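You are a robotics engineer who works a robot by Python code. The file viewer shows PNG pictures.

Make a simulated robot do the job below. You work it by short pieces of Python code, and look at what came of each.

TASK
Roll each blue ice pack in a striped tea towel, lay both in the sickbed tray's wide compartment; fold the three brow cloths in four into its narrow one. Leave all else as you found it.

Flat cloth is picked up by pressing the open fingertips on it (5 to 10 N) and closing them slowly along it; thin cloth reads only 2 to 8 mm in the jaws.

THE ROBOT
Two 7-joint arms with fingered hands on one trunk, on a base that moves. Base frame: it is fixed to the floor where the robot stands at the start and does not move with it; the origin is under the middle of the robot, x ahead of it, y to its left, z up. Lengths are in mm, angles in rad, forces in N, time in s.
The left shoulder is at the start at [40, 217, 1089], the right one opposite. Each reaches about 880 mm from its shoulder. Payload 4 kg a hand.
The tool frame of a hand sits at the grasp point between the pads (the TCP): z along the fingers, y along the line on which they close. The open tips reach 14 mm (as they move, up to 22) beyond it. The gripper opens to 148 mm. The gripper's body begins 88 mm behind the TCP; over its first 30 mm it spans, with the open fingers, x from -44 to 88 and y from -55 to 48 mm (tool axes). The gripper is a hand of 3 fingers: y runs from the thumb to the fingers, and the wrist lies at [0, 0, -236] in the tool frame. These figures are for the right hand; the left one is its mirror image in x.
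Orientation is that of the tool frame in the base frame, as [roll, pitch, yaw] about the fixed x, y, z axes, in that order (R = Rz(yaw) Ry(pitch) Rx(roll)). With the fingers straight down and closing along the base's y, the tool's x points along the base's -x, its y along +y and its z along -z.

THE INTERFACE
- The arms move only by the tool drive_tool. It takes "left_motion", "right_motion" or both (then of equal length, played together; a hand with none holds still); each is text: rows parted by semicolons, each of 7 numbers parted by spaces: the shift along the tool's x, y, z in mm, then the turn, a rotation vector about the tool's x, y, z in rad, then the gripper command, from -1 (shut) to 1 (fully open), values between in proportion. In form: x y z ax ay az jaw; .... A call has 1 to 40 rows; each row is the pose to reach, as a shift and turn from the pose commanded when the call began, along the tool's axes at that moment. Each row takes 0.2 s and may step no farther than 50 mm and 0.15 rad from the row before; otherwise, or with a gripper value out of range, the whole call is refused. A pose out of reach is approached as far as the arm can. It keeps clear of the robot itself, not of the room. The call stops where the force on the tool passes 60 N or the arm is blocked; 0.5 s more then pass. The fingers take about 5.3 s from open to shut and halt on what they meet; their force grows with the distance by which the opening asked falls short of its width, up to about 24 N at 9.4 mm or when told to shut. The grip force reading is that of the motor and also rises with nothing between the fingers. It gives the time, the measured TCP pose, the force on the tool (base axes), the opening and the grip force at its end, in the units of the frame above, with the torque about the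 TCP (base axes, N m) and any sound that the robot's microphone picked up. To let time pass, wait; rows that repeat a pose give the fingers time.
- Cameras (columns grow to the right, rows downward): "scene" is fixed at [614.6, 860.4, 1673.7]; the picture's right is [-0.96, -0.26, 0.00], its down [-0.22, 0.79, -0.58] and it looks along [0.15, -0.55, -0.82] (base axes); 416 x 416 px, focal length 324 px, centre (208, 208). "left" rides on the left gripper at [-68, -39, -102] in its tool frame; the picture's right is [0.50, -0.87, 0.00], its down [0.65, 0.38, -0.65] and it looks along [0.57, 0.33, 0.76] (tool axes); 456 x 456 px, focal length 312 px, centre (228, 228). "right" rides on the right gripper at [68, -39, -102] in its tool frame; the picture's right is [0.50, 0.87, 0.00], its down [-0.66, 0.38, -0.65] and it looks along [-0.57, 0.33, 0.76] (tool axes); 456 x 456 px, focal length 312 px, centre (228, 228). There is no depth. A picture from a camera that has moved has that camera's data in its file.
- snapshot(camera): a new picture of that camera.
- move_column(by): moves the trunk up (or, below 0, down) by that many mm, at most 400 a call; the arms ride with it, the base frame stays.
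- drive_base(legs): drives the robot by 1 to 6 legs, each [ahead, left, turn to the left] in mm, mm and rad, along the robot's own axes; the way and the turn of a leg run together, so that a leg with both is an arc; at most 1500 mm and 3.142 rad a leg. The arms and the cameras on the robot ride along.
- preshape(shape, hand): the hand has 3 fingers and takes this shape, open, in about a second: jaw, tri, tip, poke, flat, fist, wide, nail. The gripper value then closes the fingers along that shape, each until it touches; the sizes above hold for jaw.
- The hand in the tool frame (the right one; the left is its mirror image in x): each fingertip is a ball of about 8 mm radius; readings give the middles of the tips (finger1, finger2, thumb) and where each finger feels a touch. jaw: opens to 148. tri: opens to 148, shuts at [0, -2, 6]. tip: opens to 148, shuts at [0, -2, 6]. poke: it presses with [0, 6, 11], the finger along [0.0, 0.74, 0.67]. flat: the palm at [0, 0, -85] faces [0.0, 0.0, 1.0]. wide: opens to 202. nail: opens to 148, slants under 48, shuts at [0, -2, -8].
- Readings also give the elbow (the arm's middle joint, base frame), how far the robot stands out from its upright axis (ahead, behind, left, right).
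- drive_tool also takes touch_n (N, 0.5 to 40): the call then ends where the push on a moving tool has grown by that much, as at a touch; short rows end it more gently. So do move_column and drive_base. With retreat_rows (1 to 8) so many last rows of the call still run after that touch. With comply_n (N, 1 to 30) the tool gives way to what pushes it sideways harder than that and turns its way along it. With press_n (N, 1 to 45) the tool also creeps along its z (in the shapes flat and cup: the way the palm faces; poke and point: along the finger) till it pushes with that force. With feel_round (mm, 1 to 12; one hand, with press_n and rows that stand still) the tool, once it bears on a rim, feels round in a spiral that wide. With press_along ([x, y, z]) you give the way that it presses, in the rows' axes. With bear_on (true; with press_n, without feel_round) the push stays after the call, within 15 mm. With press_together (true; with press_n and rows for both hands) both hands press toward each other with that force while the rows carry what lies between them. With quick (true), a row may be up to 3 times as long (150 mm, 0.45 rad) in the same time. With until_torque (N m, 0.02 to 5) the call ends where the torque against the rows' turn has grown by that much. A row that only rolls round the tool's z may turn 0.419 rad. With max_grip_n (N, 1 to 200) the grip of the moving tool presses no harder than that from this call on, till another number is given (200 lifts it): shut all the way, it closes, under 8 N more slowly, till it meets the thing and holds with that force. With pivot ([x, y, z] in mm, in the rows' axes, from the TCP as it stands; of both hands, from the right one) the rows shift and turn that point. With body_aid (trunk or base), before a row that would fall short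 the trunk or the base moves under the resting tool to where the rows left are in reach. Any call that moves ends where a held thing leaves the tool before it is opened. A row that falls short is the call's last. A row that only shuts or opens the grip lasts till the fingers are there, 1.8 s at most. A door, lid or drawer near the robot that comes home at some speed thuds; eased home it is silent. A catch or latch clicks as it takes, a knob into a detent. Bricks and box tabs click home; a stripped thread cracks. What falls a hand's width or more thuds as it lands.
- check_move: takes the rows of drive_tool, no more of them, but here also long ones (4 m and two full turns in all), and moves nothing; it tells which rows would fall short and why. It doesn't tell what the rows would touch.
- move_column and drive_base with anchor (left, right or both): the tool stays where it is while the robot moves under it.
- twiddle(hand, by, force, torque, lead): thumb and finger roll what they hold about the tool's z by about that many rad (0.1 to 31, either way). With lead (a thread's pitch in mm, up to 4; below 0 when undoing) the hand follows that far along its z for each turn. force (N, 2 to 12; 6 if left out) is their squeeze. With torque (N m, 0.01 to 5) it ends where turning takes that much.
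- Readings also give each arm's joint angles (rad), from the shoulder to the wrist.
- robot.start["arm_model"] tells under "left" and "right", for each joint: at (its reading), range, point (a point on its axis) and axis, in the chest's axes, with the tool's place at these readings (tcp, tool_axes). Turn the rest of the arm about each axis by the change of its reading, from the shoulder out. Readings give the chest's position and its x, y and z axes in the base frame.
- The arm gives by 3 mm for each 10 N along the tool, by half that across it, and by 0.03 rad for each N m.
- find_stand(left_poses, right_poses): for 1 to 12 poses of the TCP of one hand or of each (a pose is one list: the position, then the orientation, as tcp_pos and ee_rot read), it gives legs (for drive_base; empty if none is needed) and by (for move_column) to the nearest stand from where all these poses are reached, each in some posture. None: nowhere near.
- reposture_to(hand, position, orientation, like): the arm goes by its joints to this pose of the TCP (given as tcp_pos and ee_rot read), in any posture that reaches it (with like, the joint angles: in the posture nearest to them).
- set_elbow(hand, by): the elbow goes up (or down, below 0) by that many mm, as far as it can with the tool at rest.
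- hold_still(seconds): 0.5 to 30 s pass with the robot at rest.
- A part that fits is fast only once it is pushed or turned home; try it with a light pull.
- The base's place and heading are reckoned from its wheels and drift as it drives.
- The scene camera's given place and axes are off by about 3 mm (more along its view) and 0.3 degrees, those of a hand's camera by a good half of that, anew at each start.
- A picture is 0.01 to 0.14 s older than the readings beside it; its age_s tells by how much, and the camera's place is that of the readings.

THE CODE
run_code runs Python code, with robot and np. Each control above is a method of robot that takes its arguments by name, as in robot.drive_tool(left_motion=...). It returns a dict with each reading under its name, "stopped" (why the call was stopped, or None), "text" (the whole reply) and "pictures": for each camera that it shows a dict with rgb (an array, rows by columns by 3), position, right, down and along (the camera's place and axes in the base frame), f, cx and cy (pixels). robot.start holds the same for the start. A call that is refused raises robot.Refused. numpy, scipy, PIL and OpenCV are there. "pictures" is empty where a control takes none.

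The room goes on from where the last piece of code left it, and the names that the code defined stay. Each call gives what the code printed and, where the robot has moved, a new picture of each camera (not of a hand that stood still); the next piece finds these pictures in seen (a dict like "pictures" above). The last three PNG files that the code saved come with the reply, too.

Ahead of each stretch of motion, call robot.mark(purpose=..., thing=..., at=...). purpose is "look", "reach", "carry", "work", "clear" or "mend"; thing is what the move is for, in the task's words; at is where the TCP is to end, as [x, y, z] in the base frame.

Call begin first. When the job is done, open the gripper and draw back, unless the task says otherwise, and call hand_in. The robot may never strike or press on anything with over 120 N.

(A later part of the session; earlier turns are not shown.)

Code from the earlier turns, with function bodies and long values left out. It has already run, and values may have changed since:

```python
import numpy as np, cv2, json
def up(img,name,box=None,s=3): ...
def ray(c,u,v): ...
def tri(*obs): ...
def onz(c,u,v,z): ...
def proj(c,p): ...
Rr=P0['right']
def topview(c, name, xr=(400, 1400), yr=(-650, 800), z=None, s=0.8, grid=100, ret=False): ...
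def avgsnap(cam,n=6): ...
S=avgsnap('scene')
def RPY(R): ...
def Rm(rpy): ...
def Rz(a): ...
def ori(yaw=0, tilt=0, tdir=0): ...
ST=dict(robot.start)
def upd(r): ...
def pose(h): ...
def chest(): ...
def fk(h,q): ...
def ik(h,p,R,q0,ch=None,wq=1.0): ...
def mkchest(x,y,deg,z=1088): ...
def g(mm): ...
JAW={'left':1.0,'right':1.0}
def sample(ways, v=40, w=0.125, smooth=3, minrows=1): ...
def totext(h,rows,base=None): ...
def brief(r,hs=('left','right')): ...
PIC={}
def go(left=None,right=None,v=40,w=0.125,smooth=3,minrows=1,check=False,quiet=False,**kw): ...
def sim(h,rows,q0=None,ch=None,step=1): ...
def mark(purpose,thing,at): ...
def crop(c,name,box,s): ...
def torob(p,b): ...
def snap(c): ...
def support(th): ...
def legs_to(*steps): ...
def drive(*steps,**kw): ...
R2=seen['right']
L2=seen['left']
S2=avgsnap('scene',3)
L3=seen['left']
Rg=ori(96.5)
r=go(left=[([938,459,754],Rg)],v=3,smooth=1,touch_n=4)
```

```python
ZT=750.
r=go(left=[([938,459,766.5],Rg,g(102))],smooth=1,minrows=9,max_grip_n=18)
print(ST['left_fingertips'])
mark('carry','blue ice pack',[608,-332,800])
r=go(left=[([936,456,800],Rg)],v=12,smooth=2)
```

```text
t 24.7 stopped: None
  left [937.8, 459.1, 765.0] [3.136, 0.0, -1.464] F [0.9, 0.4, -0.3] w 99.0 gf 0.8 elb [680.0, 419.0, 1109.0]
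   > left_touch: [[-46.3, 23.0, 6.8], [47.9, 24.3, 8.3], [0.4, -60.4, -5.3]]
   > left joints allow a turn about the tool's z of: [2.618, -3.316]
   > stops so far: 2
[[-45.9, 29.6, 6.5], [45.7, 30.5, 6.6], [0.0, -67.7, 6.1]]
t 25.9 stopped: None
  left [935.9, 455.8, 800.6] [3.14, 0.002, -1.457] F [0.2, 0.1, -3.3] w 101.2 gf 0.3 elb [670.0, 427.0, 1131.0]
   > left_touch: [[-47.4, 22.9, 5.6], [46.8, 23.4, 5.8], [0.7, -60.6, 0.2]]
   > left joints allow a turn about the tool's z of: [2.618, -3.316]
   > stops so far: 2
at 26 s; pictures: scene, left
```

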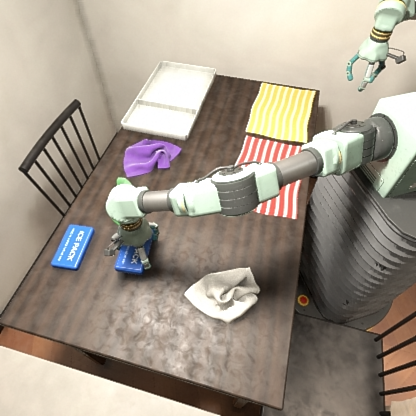

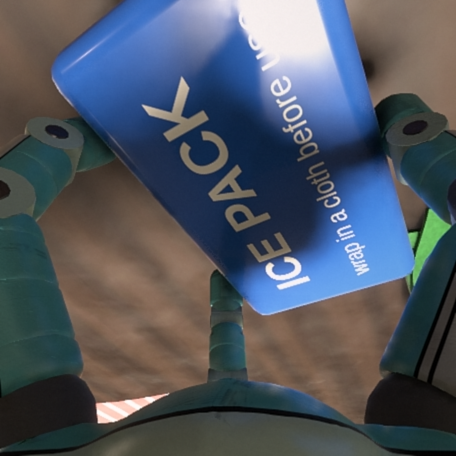

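```python
W=[([925,440,825],ori(94),g(90)),([790,60,845],ori(45)),([625,-295,830],ori(2)),([603,-327,805],ori(-1)),([603,-327,780],ori(-1))]
r=go(left=W,v=[15,38,38,25,12],w=0.11,smooth=4,max_grip_n=15)
print(ST['left_fingertips'])
L4=snap('left');topview(L4,'a.png',xr=(440,780),yr=(-600,-150),z=751,s=2,grid=50)
```

```text
t 33.0 stopped: None
  left [605.2, -328.6, 781.5] [-3.136, 0.002, 3.131] F [0.0, 0.1, -2.1] w 92.6 gf 6.8 elb [692.0, -59.0, 1009.0]
   > left_touch: [[-40.6, 22.7, 6.1], [41.9, 23.0, 5.9], [-0.2, -62.1, 1.8]]
   > left joints allow a turn about the tool's z of: [2.967, -3.491]
   > stops so far: 2
[[-41.1, 28.5, 5.7], [40.9, 29.8, 6.4], [-0.4, -67.1, 5.1]]
at 33 s; pictures: scene, left, a.png
```

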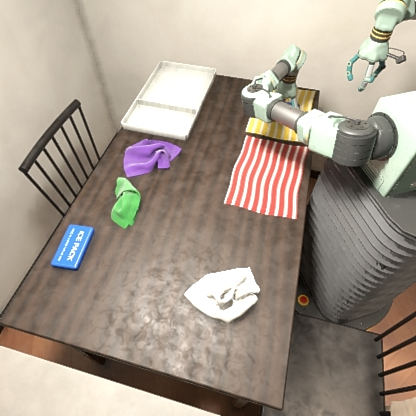

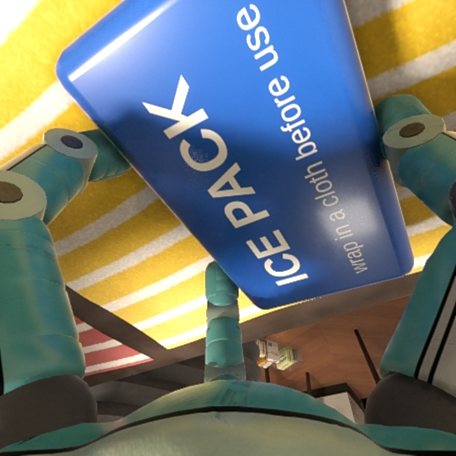

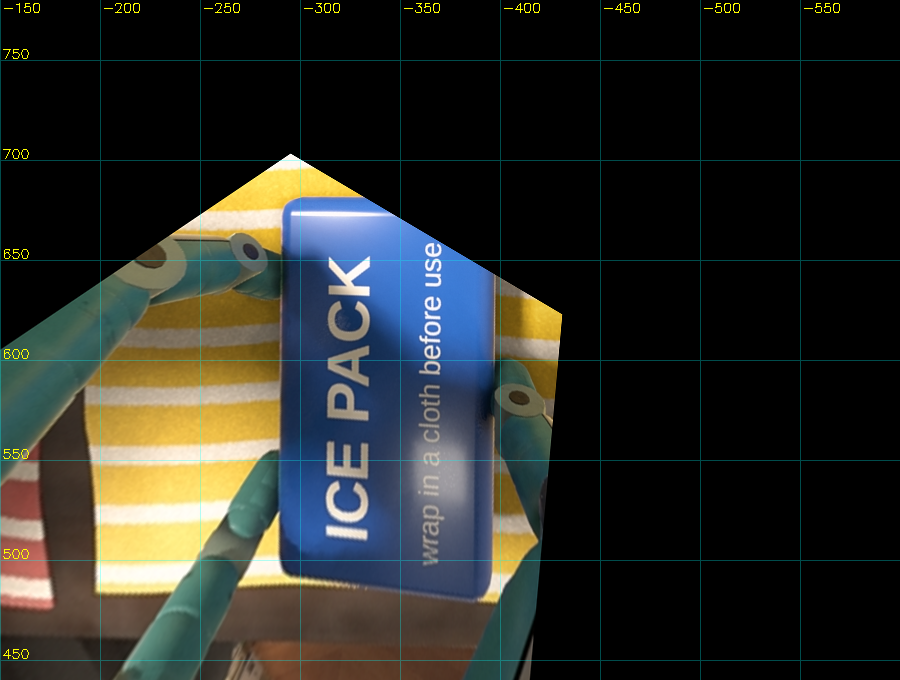

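```python
mark('carry','blue ice pack',[607,-327,767])
r=go(left=[([607,-327,765],ori(-1))],v=3,smooth=1,touch_n=4)
mark('clear','blue ice pack',[620,-320,840])
p,R=pose('left')
r=go(left=[(p+[0,0,2],R,g(122))],smooth=1,minrows=6,quiet=True)
r=go(left=[(p+[0,0,40],R),([630,-300,845],R)],v=[14,25],smooth=2)
```

```text
t 34.8 stopped: stopped in row 6 (left hand): the force on the tool changed by as much as was asked; the commanded pose now lies on the row's line, as far along as the tool got
  left [607.0, -327.1, 771.6] [3.14, 0.0, 3.121] F [-0.3, -0.2, 0.1] w 92.4 gf 6.3 elb [691.0, -58.0, 1004.0]
   > left_touch: [[-39.8, 23.7, 6.0], [40.8, 22.3, 4.5], [0.2, -62.5, -0.6]]
   > left joints allow a turn about the tool's z of: [2.967, -3.491]
   > stops so far: 2
   > stopped in row 6 (left hand): the force on the tool changed by as much as was asked; the commanded pose now lies on the row's line, as far along as the tool got
t 38.6 stopped: None
  left [629.1, -300.2, 845.0] [3.142, -0.002, 3.121] F [-0.1, -0.1, -0.3] w 122.8 gf 0.1 elb [718.0, -34.0, 1052.0]
   > left joints allow a turn about the tool's z of: [2.967, -3.491]
   > stops so far: 2
at 39 s; pictures: scene, left
```

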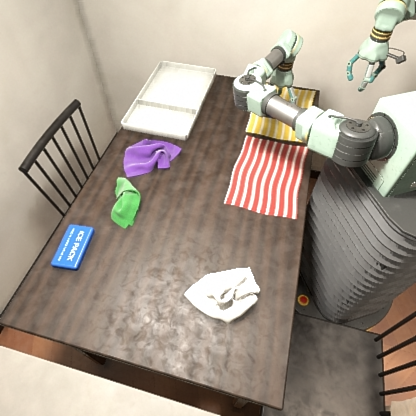

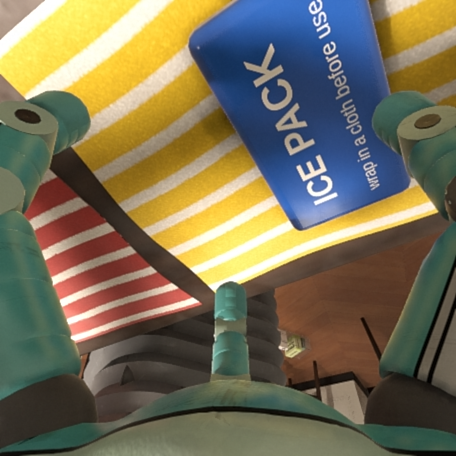

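```python
def tcp_for(pt,R,loc): return np.array(pt,float)-R@np.array(loc,float)
for tilt,cx in ((60,1148),(64,1148),(68,1148)):
    Rt=ori(105,tilt,15);pt=tcp_for([cx,484,781],Rt,[0,33,6])
    W=[([800,50,880],ori(50,10,0)),([1000,400,870],ori(95,40,15)),(pt+[0,0,40],Rt),(pt,Rt)]
    print(tilt,pt.round());go(left=W,check=True)
o=sample({'left':W})['left'];q=sim('left',o,step=4)
```

```text
60 [1159.  487.  813.]
28 rows: every row is in reach
left fingertips at the last pose, as now bent (base frame): [[1132.0, 542.0, 783.0], [1164.0, 426.0, 783.0], [1197.0, 497.0, 873.0]]
64 [1157.  486.  813.]
28 rows: every row is in reach
left fingertips at the last pose, as now bent (base frame): [[1133.0, 542.0, 783.0], [1164.0, 426.0, 783.0], [1191.0, 496.0, 876.0]]
68 [1155.  486.  814.]
28 rows: every row is in reach
left fingertips at the last pose, as now bent (base frame): [[1133.0, 542.0, 783.0], [1164.0, 426.0, 783.0], [1185.0, 494.0, 879.0]]
[680.0, -196.0, 855.0] err 0.0 [1.39, 0.84, -1.31, 1.86, -2.45, 2.15, -0.05] elbow [765.0, 67.0, 1050.0]
[748.0, -56.0, 869.0] err 0.0 [1.33, 1.25, -1.23, 2.12, -2.44, 2.14, 0.16] elbow [776.0, 219.0, 1066.0]
[818.0, 82.0, 879.0] err 0.0 [1.35, 1.67, -1.3, 2.17, -2.38, 1.94, 0.27] elbow [725.0, 359.0, 1100.0]
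[896.0, 217.0, 875.0] err 0.0 [1.45, 1.99, -1.51, 2.08, -2.44, 1.62, 0.36] elbow [649.0, 446.0, 1107.0]
[973.0, 352.0, 871.0] err 0.0 [1.61, 2.14, -1.67, 1.8, -2.52, 1.35, 0.43] elbow [605.0, 478.0, 1081.0]
[1088.0, 449.0, 861.0] err 0.0 [1.98, 2.1, -1.95, 1.32, -2.69, 0.86, 0.6] elbow [626.0, 456.0, 1017.0]
[1155.0, 486.0, 814.0] err 0.0 [2.6, 2.05, -2.31, 0.76, -2.76, 0.37, 0.61] elbow [672.0, 387.0, 952.0]
at 39 s; pictures: scene
```

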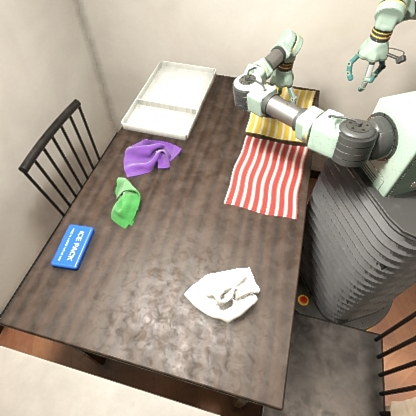

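```python
Rt=ori(100,61,10);pt=tcp_for([1148,484,781],Rt,[0,33,6])
mark('reach','blue ice pack',pt+[0,0,30])
W=[([800,50,880],ori(50,10,0),g(112)),([1000,400,870],ori(92,40,12)),(pt+[0,0,30],Rt)]
r=go(left=W,v=[42,42,30],w=0.13)
print(ST['left_fingertips'],ST['left_joint angles'])
L5=snap('left');topview(L5,'a.png',xr=(1060,1260),yr=(370,600),z=773,s=4,grid=20)
```

```text
t 44.5 stopped: None
  left [1160.1, 487.3, 845.9] [-2.073, -0.002, -1.396] F [1.2, -0.6, -1.4] w 108.0 gf 0.0 elb [686.0, 407.0, 1029.0]
   > left joints allow a turn about the tool's z of: [5.061, -3.316]
   > stops so far: 2
[[-56.6, 31.8, 6.4], [55.5, 31.6, 6.5], [0.3, -63.5, 6.6]] [2.086, 1.876, -2.271, 0.737, -1.981, 0.316, 0.349]
at 45 s; pictures: scene, left, a.png
```

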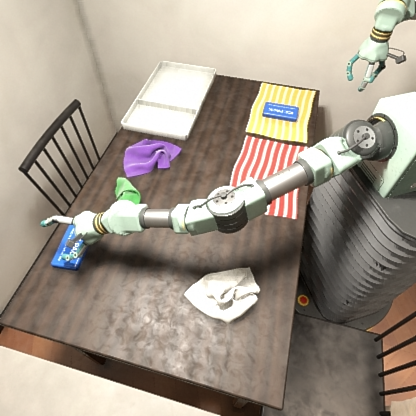

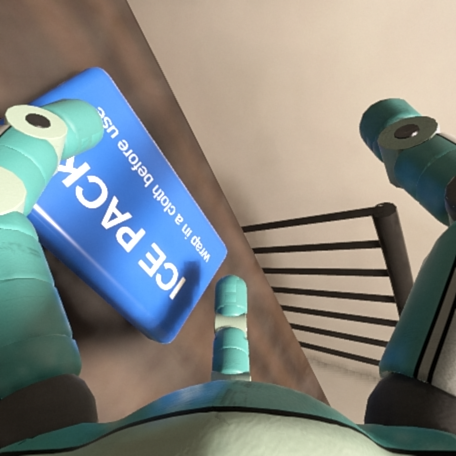

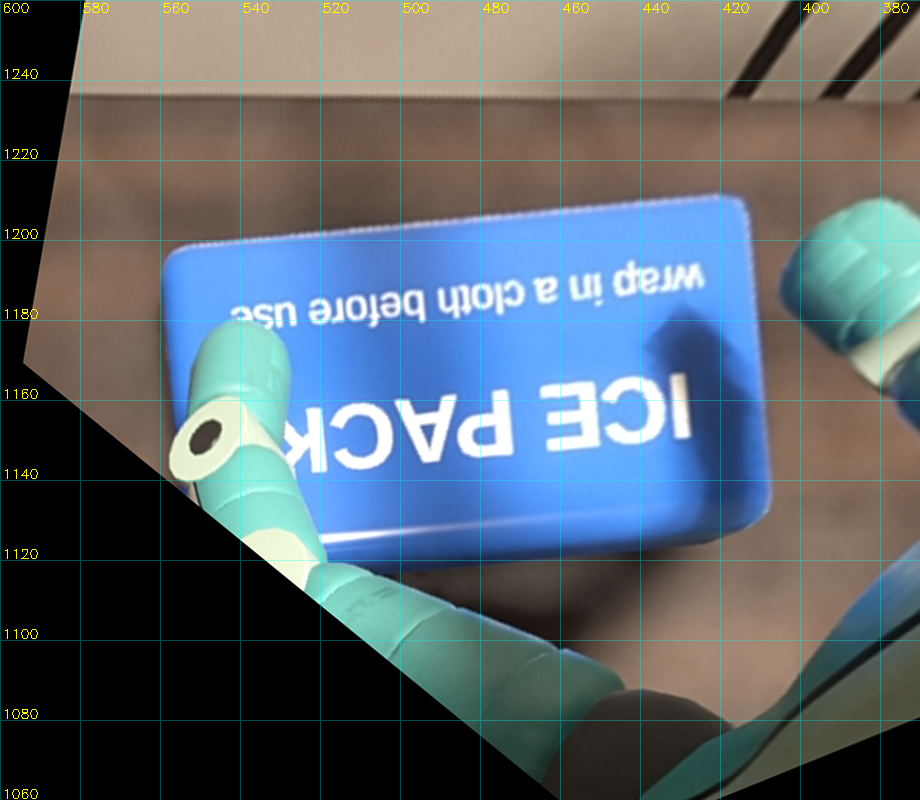

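```python
mark('work','blue ice pack',[960,487,812])
r=go(left=[([1164,485,822],Rt)],v=12,smooth=1,quiet=True)
r=go(left=[([1164,485,803],Rt)],v=4,smooth=1,touch_n=5)
p,R=pose('left');dnT=lambda R:[float(x) for x in R.T@np.array([0,0,-1.])]
r=go(left=[(p+[-70,2,0],Rt)],v=10,smooth=2,press_n=8,press_along=dnT(R))
```

```text
t 47.2 stopped: stopped in row 5 (left hand): the force on the tool changed by as much as was asked; the commanded pose now lies on the row's line, as far along as the tool got
  left [1165.5, 484.2, 815.7] [-2.075, 0.005, -1.395] F [2.0, -0.1, 2.5] w 110.0 gf 0.0 elb [696.0, 384.0, 999.0]
   > left_touch: [[-55.9, 37.5, 13.8], [55.6, 36.0, 14.5], -]
   > left joints allow a turn about the tool's z of: [3.142, -3.316]
   > stops so far: 2
   > stopped in row 5 (left hand): the force on the tool changed by as much as was asked; the commanded pose now lies on the row's line, as far along as the tool got
t 49.8 stopped: None
  left [1093.2, 486.7, 806.9] [-2.084, 0.0, -1.396] F [1.3, -0.2, -0.6] w 113.3 gf 0.1 elb [613.0, 454.0, 975.0]
   > left joints allow a turn about the tool's z of: [4.363, -3.491]
   > stops so far: 2
at 50 s; pictures: scene, left
```

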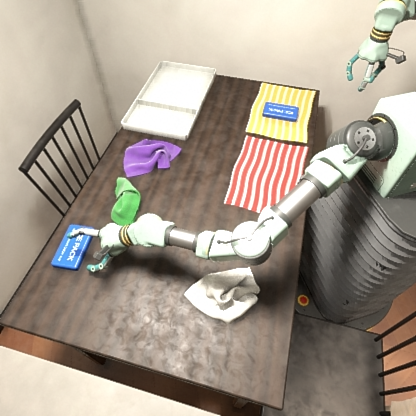

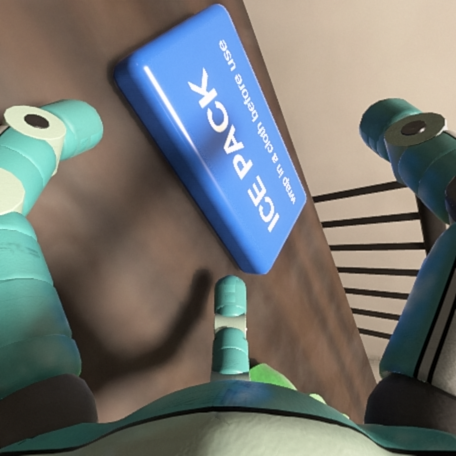

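```python
mark('mend','blue ice pack',[1168,484,822])
Rt=ori(95.6,65,5.6)
r=go(left=[([1100,478,835],Rt)],v=15,smooth=2,quiet=True)
r=upd(robot.preshape(shape='wide',hand='left'));JAW['left']=1.0;brief(r,['left']);print(ST['left_fingertips'])
ft=np.array(ST['left_fingertips']);loc=(ft[0]+ft[1])/2
pt=tcp_for([1152,482,763],Rt,loc);print(pt)
go(left=[(pt+[-10,0,15],Rt),(pt,Rt)],check=True)
L6=snap('left');topview(L6,'a.png',xr=(1060,1260),yr=(370,600),z=773,s=3,grid=20)
```

```text
t 52.6 stopped: None
  left [1099.4, 477.4, 835.6] [-2.004, -0.003, -1.475] F [1.3, -0.4, -1.4] w 176.4 gf 0.1 elb [608.0, 460.0, 982.0]
   > stops so far: 2
[[-94.0, 54.0, -11.0], [93.1, 54.2, -10.3], [-0.1, -104.8, -9.2]]
[1184.40455317  484.72513625  807.53036679]
5 rows: left hand would fall short: row 4, 5 (row 4: the arm is stretched; short by 5.0 mm and 0.0 rad; the last pose is in reach with the trunk moved by -50.0 mm; with body_aid the robot looks for a place from which the rows are in reach)
left fingertips at the last pose, as now bent (base frame): [[1143.0, 574.0, 764.0], [1162.0, 389.0, 763.0], [1220.0, 488.0, 908.0]]
at 53 s; pictures: scene, left, a.png
```

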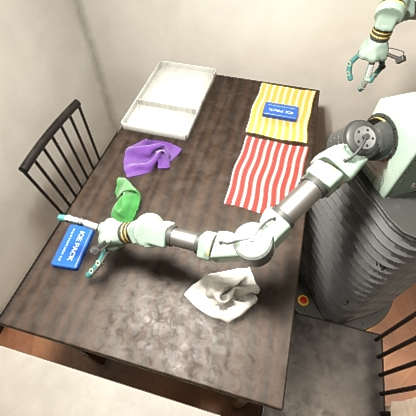

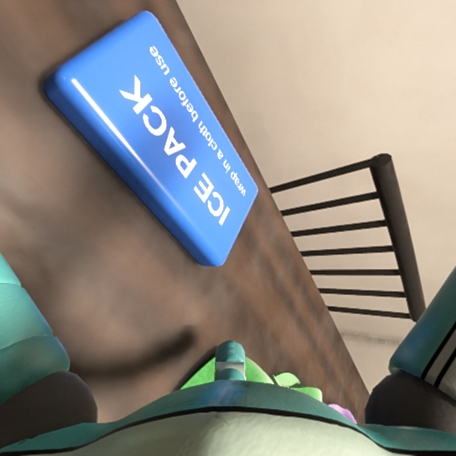

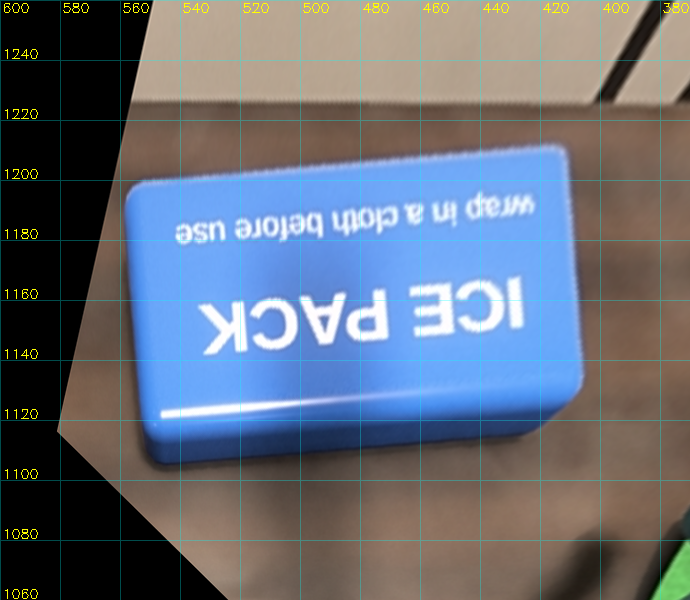

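```python
Rt=ori(95.6,67,5.6)
pt=tcp_for([1141,480,763],Rt,loc);print(pt)
r=go(left=[(pt+[-25,-2,12],Rt),(pt,Rt)],check=True)
if 'every row' in r['text']:
    mark('reach','blue ice pack',pt)
    r=go(left=[(pt+[-25,-2,12],Rt),(pt,Rt)],v=[18,10],smooth=2)
    r=go(left=[(pt,Rt,0.3)],smooth=1,minrows=8,max_grip_n=15)
    print(ST['left_fingertips'])
```

```text
[1171.83816959  482.571551    808.63802605]
4 rows: every row is in reach
left fingertips at the last pose, as now bent (base frame): [[1132.0, 572.0, 764.0], [1151.0, 387.0, 763.0], [1202.0, 485.0, 913.0]]
t 55.6 stopped: None
  left [1172.5, 483.1, 808.8] [-1.979, 0.004, -1.476] F [0.9, 0.0, 0.6] w 201.5 gf 0.0 elb [703.0, 357.0, 966.0]
   > left_touch: [[-76.4, 48.4, -32.5], [73.9, 50.0, -36.2], -]
   > left joints allow a turn about the tool's z of: [2.269, -3.84]
   > stops so far: 2
t 58.0 stopped: None
  left [1172.0, 482.9, 807.2] [-1.965, -0.002, -1.475] F [0.8, -0.3, -1.6] w 174.2 gf 5.2 elb [700.9, 358.0, 962.0]
   > left_touch: [[-85.7, 50.2, -10.5], [64.5, 43.4, -22.6], -]
   > left joints allow a turn about the tool's z of: [2.269, -3.84]
   > stops so far: 2
[[-92.7, 53.0, -9.2], [75.0, 41.2, 3.0], [0.2, -85.5, 3.0]]
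at 58 s; pictures: scene, left
```

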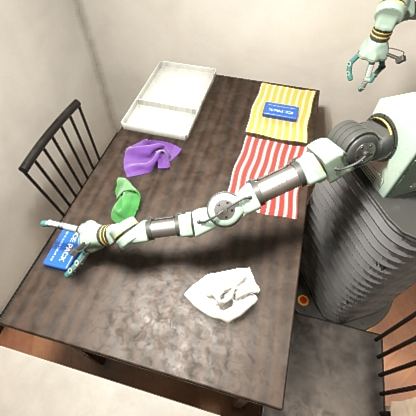

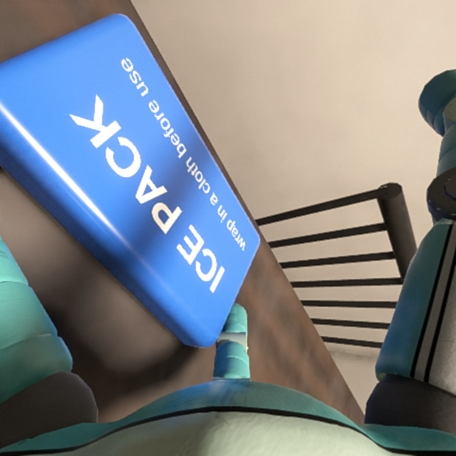

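```python
L7=seen['left'];topview(L7,'a.png',xr=(1060,1260),yr=(370,600),z=773,s=3,grid=20)
mark('carry','blue ice pack',[960,490,807])
p,R=pose('left')
r=go(left=[(p+[-40,0,0],R)],v=8,smooth=2)
print(ST['left_fingertips'])
L8=snap('left');topview(L8,'b.png',xr=(1060,1260),yr=(370,600),z=773,s=3,grid=20)
```

```text
t 59.8 stopped: None
  left [1131.2, 482.3, 808.4] [-1.967, -0.002, -1.468] F [2.0, -0.8, -0.8] w 120.3 gf 0.0 elb [639.0, 417.0, 941.0]
   > left joints allow a turn about the tool's z of: [4.189, -3.665]
   > stops so far: 2
[[-61.7, 35.7, 5.9], [66.6, 37.9, 4.3], [0.4, -71.0, 6.2]]
at 60 s; pictures: scene, left, a.png, b.png
```

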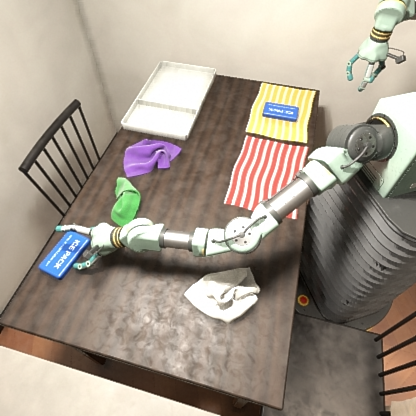

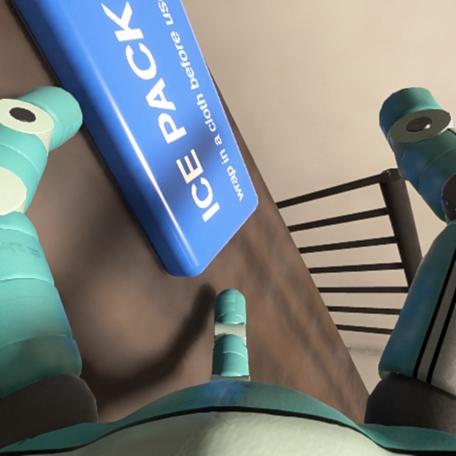

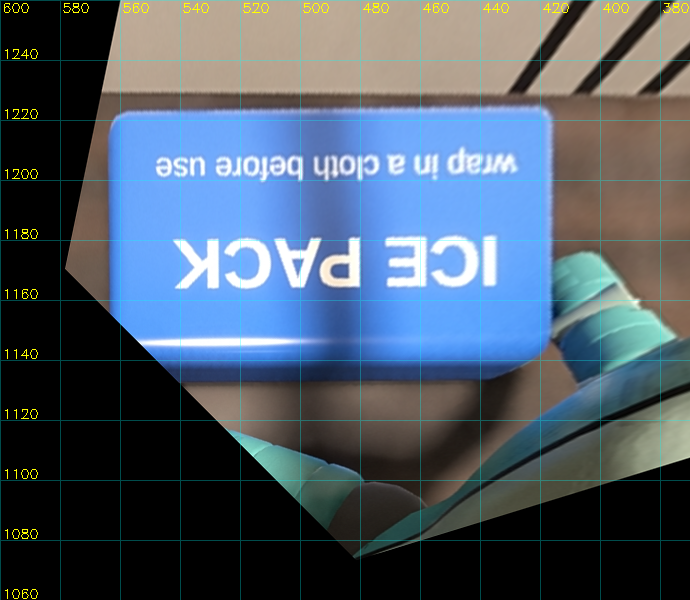

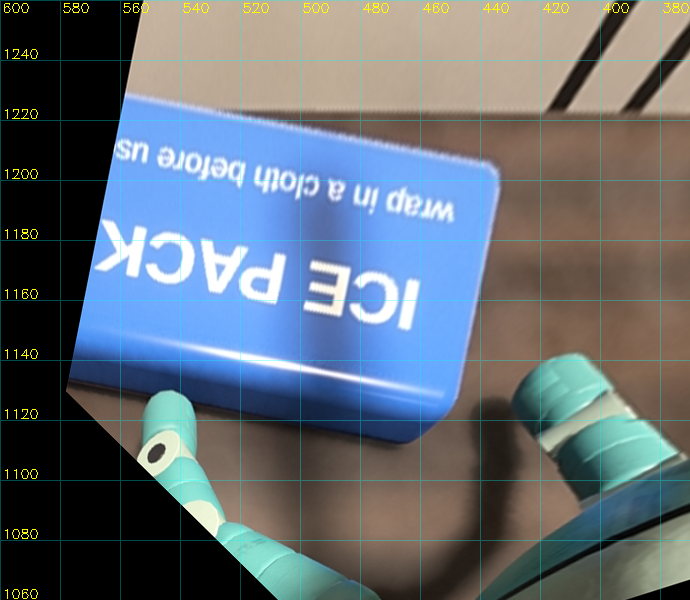

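```python
mark('mend','blue ice pack',[1120,490,850])
Rt=ori(98,65,8)
r=go(left=[([1118,490,850],Rt)],v=14,smooth=2,quiet=True)
r=upd(robot.set_elbow(hand='left',by=130));brief(r,['left'])
r=upd(robot.move_column(by=-130,anchor='left'));brief(r)
print(ST['left_joint angles'],ST['chest position'],ST['left_fingertips'])
L9=snap('left');topview(L9,'a.png',xr=(1060,1270),yr=(380,630),z=773,s=3,grid=20)
```

```text
t 63.2 stopped: None
  left [1117.8, 489.8, 849.7] [-2.007, 0.0, -1.436] F [1.4, -0.3, -1.3] w 132.2 gf 0.0 elb [641.0, 453.0, 1050.0]
   > left hand out of reach, approached as far as the arm can: row 1
   > stops so far: 2
t 65.8 stopped: None
  left [1117.9, 489.9, 851.0] [-2.007, 0.002, -1.436] F [1.3, -0.2, -1.3] w 132.2 gf 0.0 elb [639.0, 446.0, 1042.0]
  right [358.6, -269.2, 871.6] [-3.14, -0.003, 2.105] F [0.3, 0.0, 0.2] w 61.2 gf 0.1 elb [121.0, -403.0, 1039.0]
   > stops so far: 2
[0.991, 2.072, -1.602, 1.176, -2.327, 0.195, 1.216] [211.3, 90.4, 960.8] [[-63.8, 37.3, 6.1], [64.1, 37.1, 6.2], [0.8, -74.0, 5.7]]
at 66 s; pictures: scene, right, left, a.png
```

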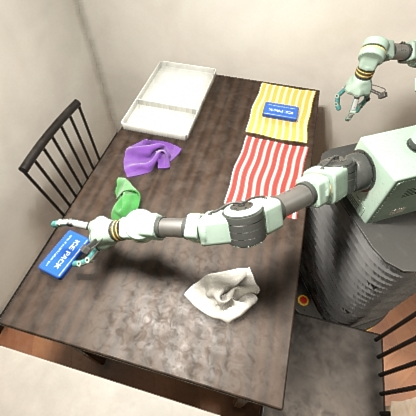

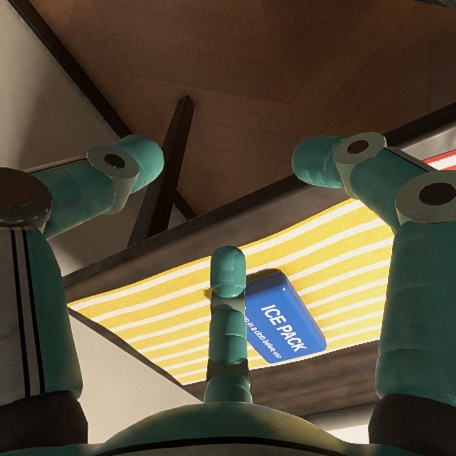

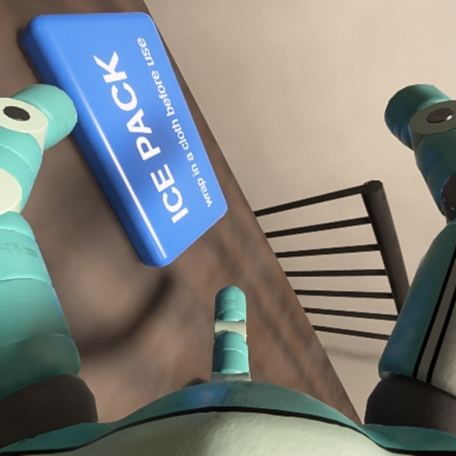

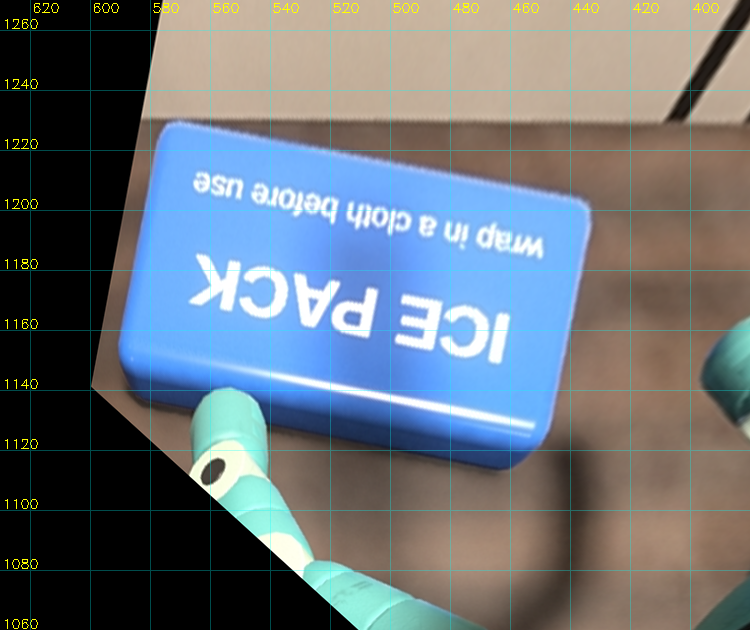

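```python
Rt=ori(95,67,5);loc=[0,32,6]
for cx in (1182,1174,1166):
    pt=tcp_for([cx,510,783],Rt,loc)
    r=go(left=[(pt+[0,0,14],Rt),(pt+[0,0,-8],Rt)],check=True)
    if 'every row' in r['text']: break
print(cx,pt)
mark('mend','blue ice pack',pt)
r=go(left=[(pt+[-15,-3,20],Rt,0.09),(pt+[0,0,10],Rt)],v=[14,8],smooth=2)
r=go(left=[(pt+[0,0,-8],Rt)],v=3,smooth=1,touch_n=6)
p,R=pose('left')
r=go(left=[(p,R)],smooth=1,minrows=5,press_n=18,press_along=dnT(R));print(ST['left_fingertips'])
```

```text
5 rows: every row is in reach
left fingertips at the last pose, as now bent (base frame): [[1174.0, 573.0, 770.0], [1186.0, 446.0, 770.0], [1223.0, 513.0, 872.0]]
1182 [1188.95380459  510.60837907  814.80054208]
t 68.1 stopped: None
  left [1189.9, 510.6, 824.3] [-1.972, 0.002, -1.482] F [1.4, -0.5, -1.1] w 108.7 gf 0.0 elb [730.0, 355.0, 953.0]
   > left joints allow a turn about the tool's z of: [5.236, -0.873]
   > stops so far: 2
t 70.1 stopped: stopped in row 6 (left hand): the force on the tool changed by as much as was asked; the commanded pose now lies on the row's line, as far along as the tool got
  left [1189.4, 510.8, 814.7] [-1.969, 0.002, -1.482] F [3.0, -0.9, 3.3] w 108.2 gf 0.1 elb [730.0, 353.0, 940.0]
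   > left_touch: [[-54.9, 35.4, 15.0], [54.5, 35.6, 14.1], -]
   > left joints allow a turn about the tool's z of: [5.236, -1.047]
   > stops so far: 2
   > stopped in row 6 (left hand): the force on the tool changed by as much as was asked; the commanded pose now lies on the row's line, as far along as the tool got
t 71.8 stopped: None
  left [1187.2, 510.5, 812.1] [-1.955, -0.002, -1.48] F [1.7, -0.9, 16.0] w 108.2 gf 0.1 elb [730.0, 353.0, 936.0]
   > left_touch: [[-54.7, 33.1, 15.3], [54.1, 33.0, 15.2], -]
   > left joints allow a turn about the tool's z of: [5.061, -1.047]
   > stops so far: 2
[[-53.7, 28.6, 5.5], [54.2, 28.0, 5.9], [0.1, -62.9, 6.0]]
at 72 s; pictures: scene, left
```

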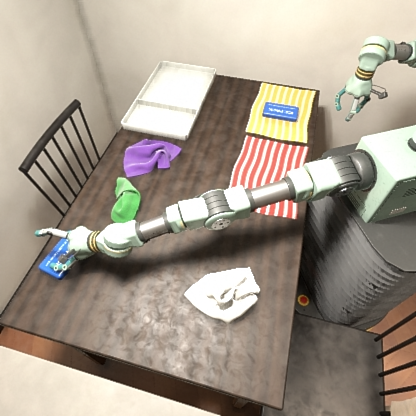

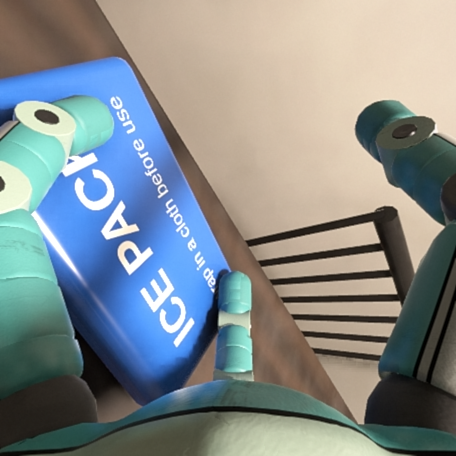

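```python
La=seen['left'];topview(La,'a.png',xr=(1060,1270),yr=(380,630),z=773,s=3,grid=20)
mark('work','blue ice pack',[1167,507,812])
p,R=pose('left')
r=go(left=[(p+[-20,-3,0],R)],v=4,smooth=1,press_n=18,press_along=dnT(R));print(ST['left_fingertips'])
Lb=snap('left');topview(Lb,'b.png',xr=(1060,1270),yr=(380,630),z=773,s=3,grid=20)
```

```text
t 73.6 stopped: None
  left [1168.2, 509.7, 814.9] [-1.943, 0.0, -1.477] F [8.6, -0.1, 20.0] w 108.5 gf 0.0 elb [715.0, 374.0, 999.0]
   > left_touch: [[-54.0, 35.9, 14.1], [53.2, 35.5, 14.8], -]
   > left joints allow a turn about the tool's z of: [4.363, -1.571]
   > stops so far: 2
[[-53.5, 31.6, 5.9], [52.2, 30.5, 6.2], [0.1, -62.9, 6.0]]
at 74 s; pictures: scene, left, a.png, b.png
```

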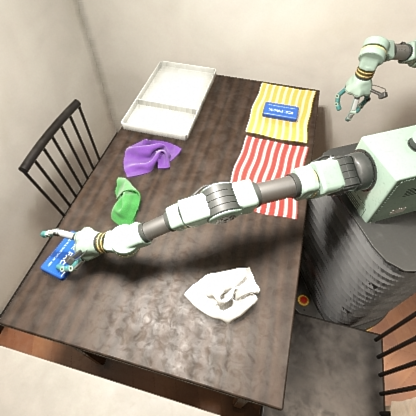

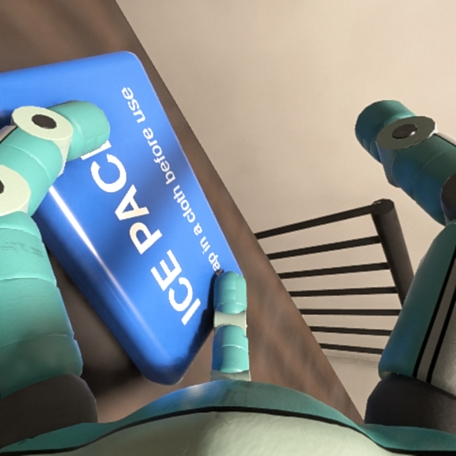

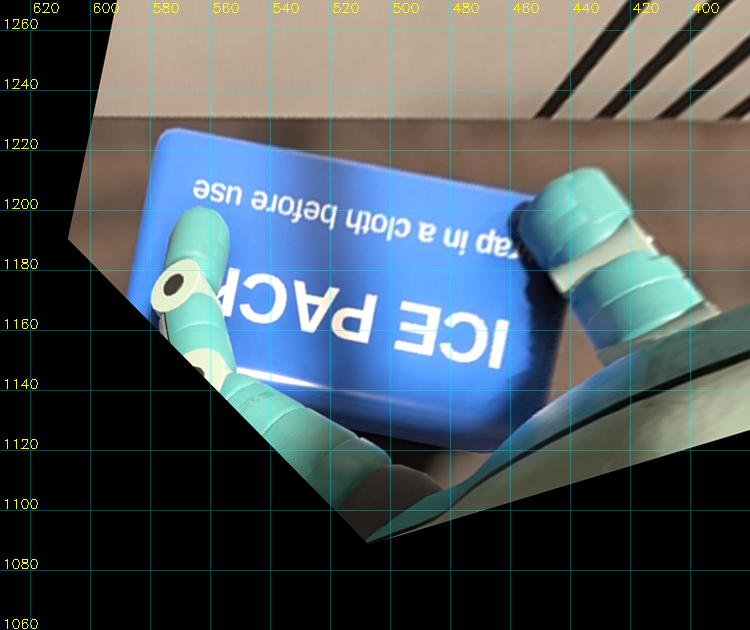

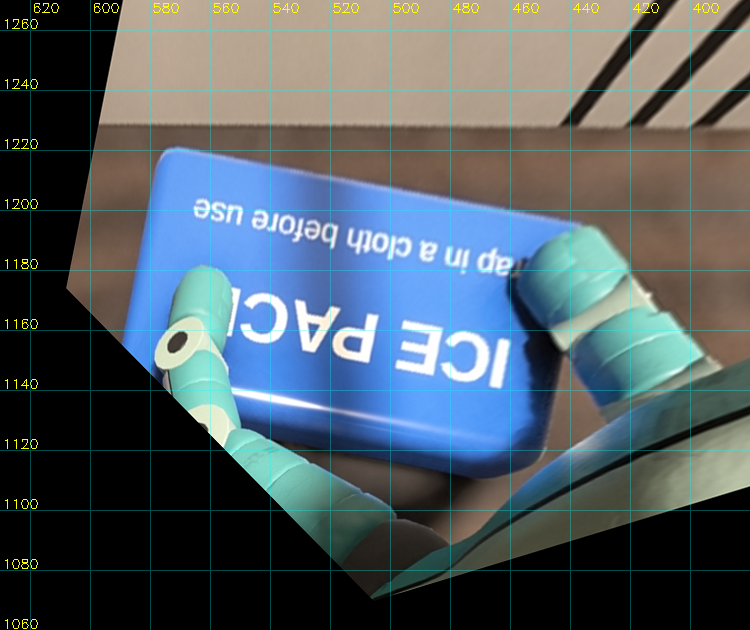

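```python
mark('work','blue ice pack',[1145,505,812])
p,R=pose('left')
rows=[(p,R,JAW['left'])]*4+[(p+np.array([-22,-2,0])*k/6,R,JAW['left']) for k in range(1,7)]
r=upd(robot.drive_tool(left_motion=totext('left',rows),press_n=32,press_along=dnT(R)));brief(r,['left'])
Lb=snap('left');topview(Lb,'b.png',xr=(1060,1270),yr=(380,630),z=773,s=3,grid=20)
```

```text
t 76.3 stopped: None
  left [1145.0, 509.1, 814.3] [-1.925, 0.002, -1.477] F [9.2, 0.4, 33.1] w 109.6 gf 0.0 elb [699.0, 391.0, 1022.0]
   > left_touch: [[-55.8, 36.1, 14.5], [55.5, 34.6, 14.3], -]
   > left joints allow a turn about the tool's z of: [4.538, -2.269]
   > stops so far: 2
at 76 s; pictures: scene, left, b.png
```

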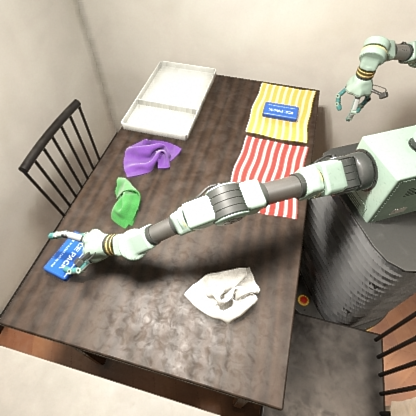

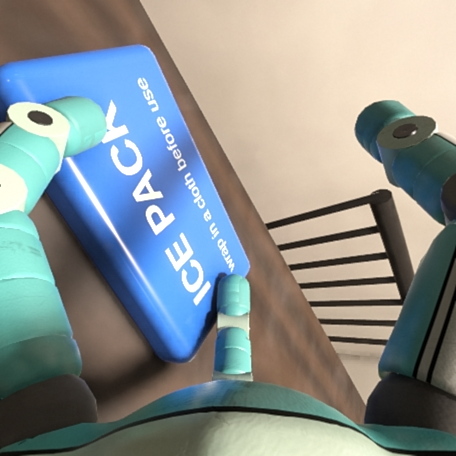

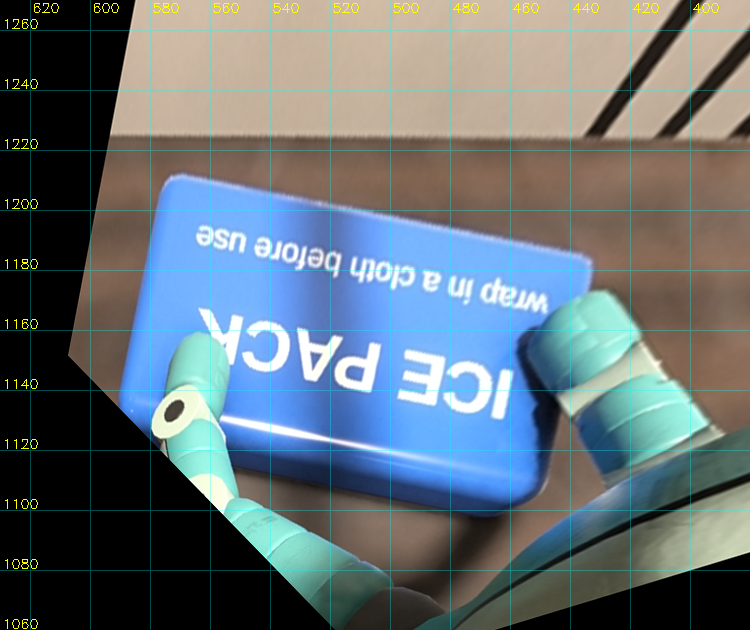

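```python
mark('mend','blue ice pack',[1150,508,825])
Rt=ori(98,56,8)
r=go(left=[(pose('left')[0]+[0,0,18],None),([1145,506,830],Rt)],v=10,smooth=2,quiet=True)
r=upd(robot.preshape(shape='poke',hand='left'));JAW['left']=1.0;brief(r,['left']);print(ST['left_fingertips'])
pt=tcp_for([1156,510,777],Rt,[0,6,11]);print(pt)
r=go(left=[(pt+[0,0,-5],Rt)],check=True)
```

```text
t 79.6 stopped: None
  left [1146.1, 501.8, 803.8] [-2.211, -0.003, -1.435] F [1.2, -0.3, -0.5] w 0.0 gf 0.1 elb [729.0, 341.0, 1037.0]
   > stops so far: 2
[[-15.3, 9.3, -30.5], [15.7, 9.0, -30.9], [-0.2, 2.4, 5.6]]
[1150.29184146  509.19777063  788.12534737]
3 rows: every row is in reach
left fingertips at the last pose, as now bent (base frame): [[1118.0, 519.0, 793.0], [1122.0, 489.0, 793.0], [1154.0, 509.0, 779.0]]
at 80 s; pictures: scene, right, left
```

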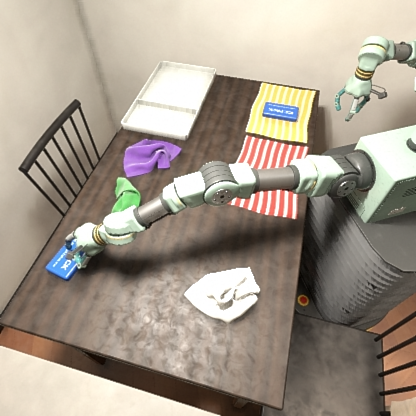

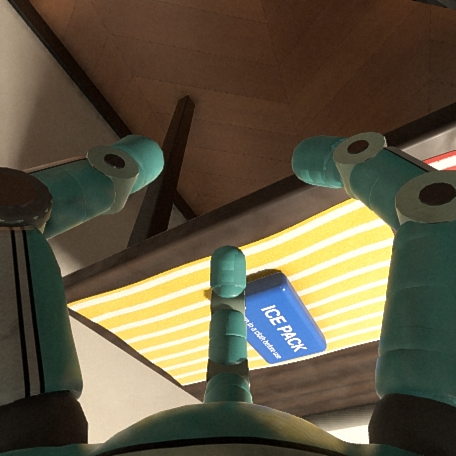

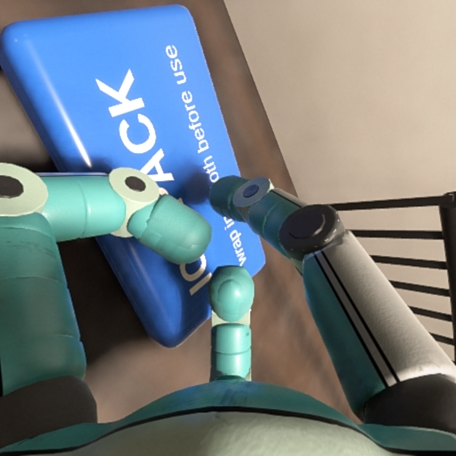

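```python
Lc=seen['left'];topview(Lc,'a.png',xr=(1060,1270),yr=(380,630),z=773,s=3,grid=20)
p,R=pose('left');Rt=R
pt=tcp_for([1154,509,775],Rt,[0,6,11])
mark('work','blue ice pack',pt+[-25,0,0])
r=go(left=[(pt+[0,0,8],Rt),(pt+[0,0,-6],Rt)],v=[6,3],smooth=1,touch_n=5);print(ST['left_fingertips'])
p,R=pose('left')
rows=[(p,R,1)]*2+[(p+np.array([-25,-2,0])*k/5,R,1) for k in range(1,6)]
r=upd(robot.drive_tool(left_motion=totext('left',rows),press_n=8,press_along=dnT(R)));brief(r,['left'])
Lb=snap('left');topview(Lb,'b.png',xr=(1060,1270),yr=(380,630),z=773,s=3,grid=20)
```

```text
t 82.0 stopped: stopped in row 7 (left hand): the force on the tool changed by as much as was asked; the commanded pose now lies on the row's line, as far along as the tool got
  left [1149.0, 508.2, 785.5] [-2.21, -0.002, -1.436] F [1.0, -1.0, 2.0] w 0.0 gf 0.0 elb [732.0, 344.0, 1012.0]
   > left_touch: [-, -, [-0.5, 4.7, 11.1]]
   > left joints allow a turn about the tool's z of: [5.411, -0.873]
   > stops so far: 2
   > stopped in row 7 (left hand): the force on the tool changed by as much as was asked; the commanded pose now lies on the row's line, as far along as the tool got
[[-17.5, 8.4, -31.8], [16.9, 8.5, -31.4], [0.2, 0.6, 5.9]]
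t 84.0 stopped: None
  left [1124.7, 506.2, 785.0] [-2.204, -0.003, -1.433] F [5.0, -0.2, 8.8] w 0.0 gf 0.1 elb [718.0, 354.0, 1048.0]
   > left_touch: [[-33.7, 24.9, -19.0], [34.2, 26.7, -21.0], [-0.1, 1.8, 12.3]]
   > left joints allow a turn about the tool's z of: [5.236, -1.222]
   > stops so far: 2
at 84 s; pictures: scene, left, a.png, b.png
```

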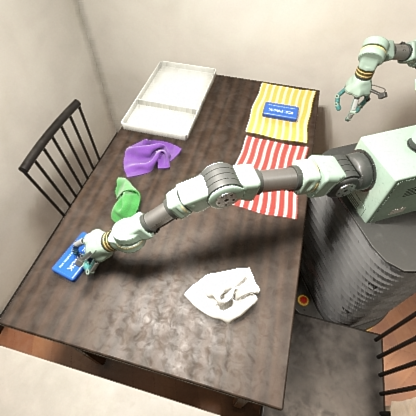

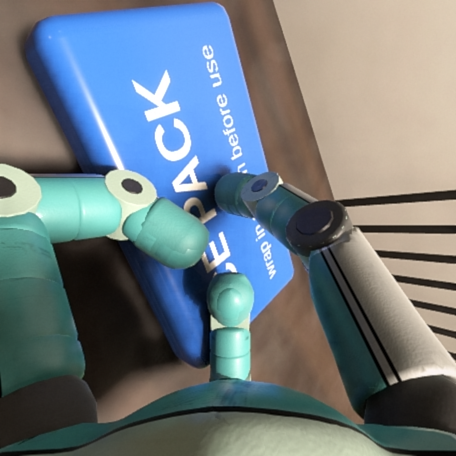

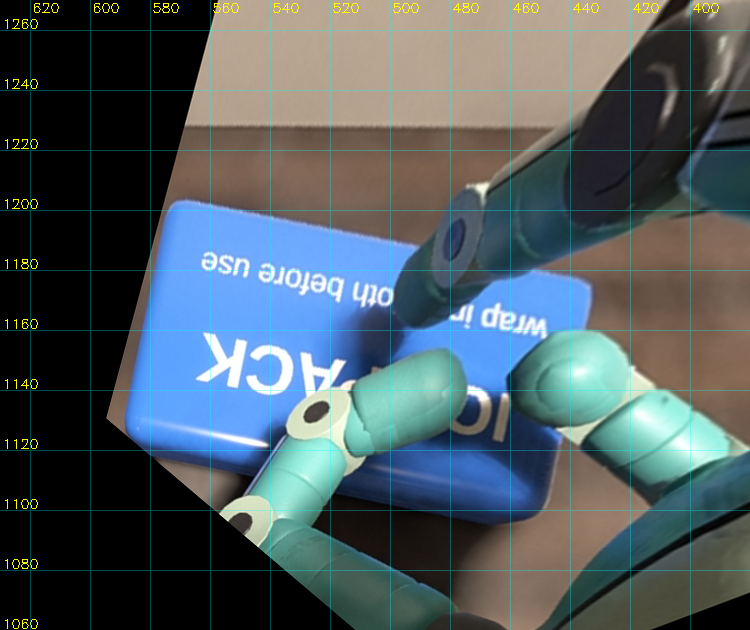

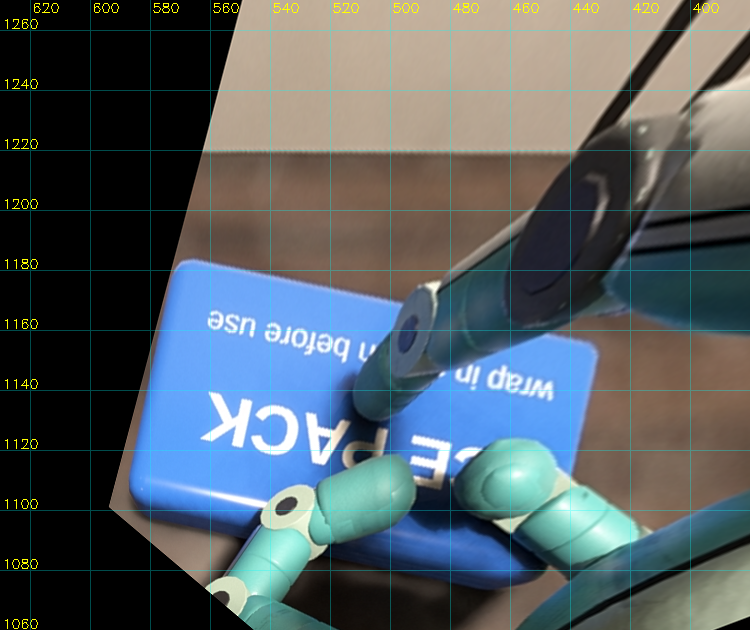

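```python
p,R=pose('left');tip=p+R@np.array([0,3,11.]);R2_=ori(98,44,8)
mark('carry','blue ice pack',[925,488,786])
W=[(tcp_for(tip+[-60,-5,0],R2_,[0,3,11]),R2_),(tcp_for([925,490,tip[2]],R2_,[0,3,11]),R2_)]
r=go(left=W,v=11,smooth=3,press_n=8,press_along=dnT(R))
mark('reach','blue ice pack',[915,490,850])
p,R=pose('left')
r=go(left=[(p+[0,0,35],R),([915,492,850],ori(85))],v=[15,25],smooth=2)
r=upd(robot.preshape(shape='jaw',hand='left'));JAW['left']=1.0;brief(r,['left'])
Lb=snap('left');topview(Lb,'b.png',xr=(840,1030),yr=(380,610),z=772,s=4,grid=20)
```

```text
t 88.7 stopped: None
  left [916.6, 489.4, 773.6] [-2.377, 0.0, -1.433] F [1.3, 0.1, -0.7] w 0.0 gf 0.1 elb [620.0, 382.0, 1176.0]
   > left joints allow a turn about the tool's z of: [4.712, -5.061]
   > stops so far: 2
t 91.4 stopped: None
  left [915.3, 492.6, 849.7] [3.138, 0.0, -1.66] F [0.1, 0.3, 0.3] w 0.0 gf 0.0 elb [713.0, 302.0, 1126.0]
   > left joints allow a turn about the tool's z of: [5.934, -0.349]
   > stops so far: 2
t 92.3 stopped: None
  left [915.7, 492.4, 849.9] [3.14, 0.0, -1.66] F [0.3, 0.2, 0.1] w 145.2 gf 0.1 elb [713.0, 302.0, 1126.0]
   > stops so far: 2
at 92 s; pictures: scene, left, b.png
```

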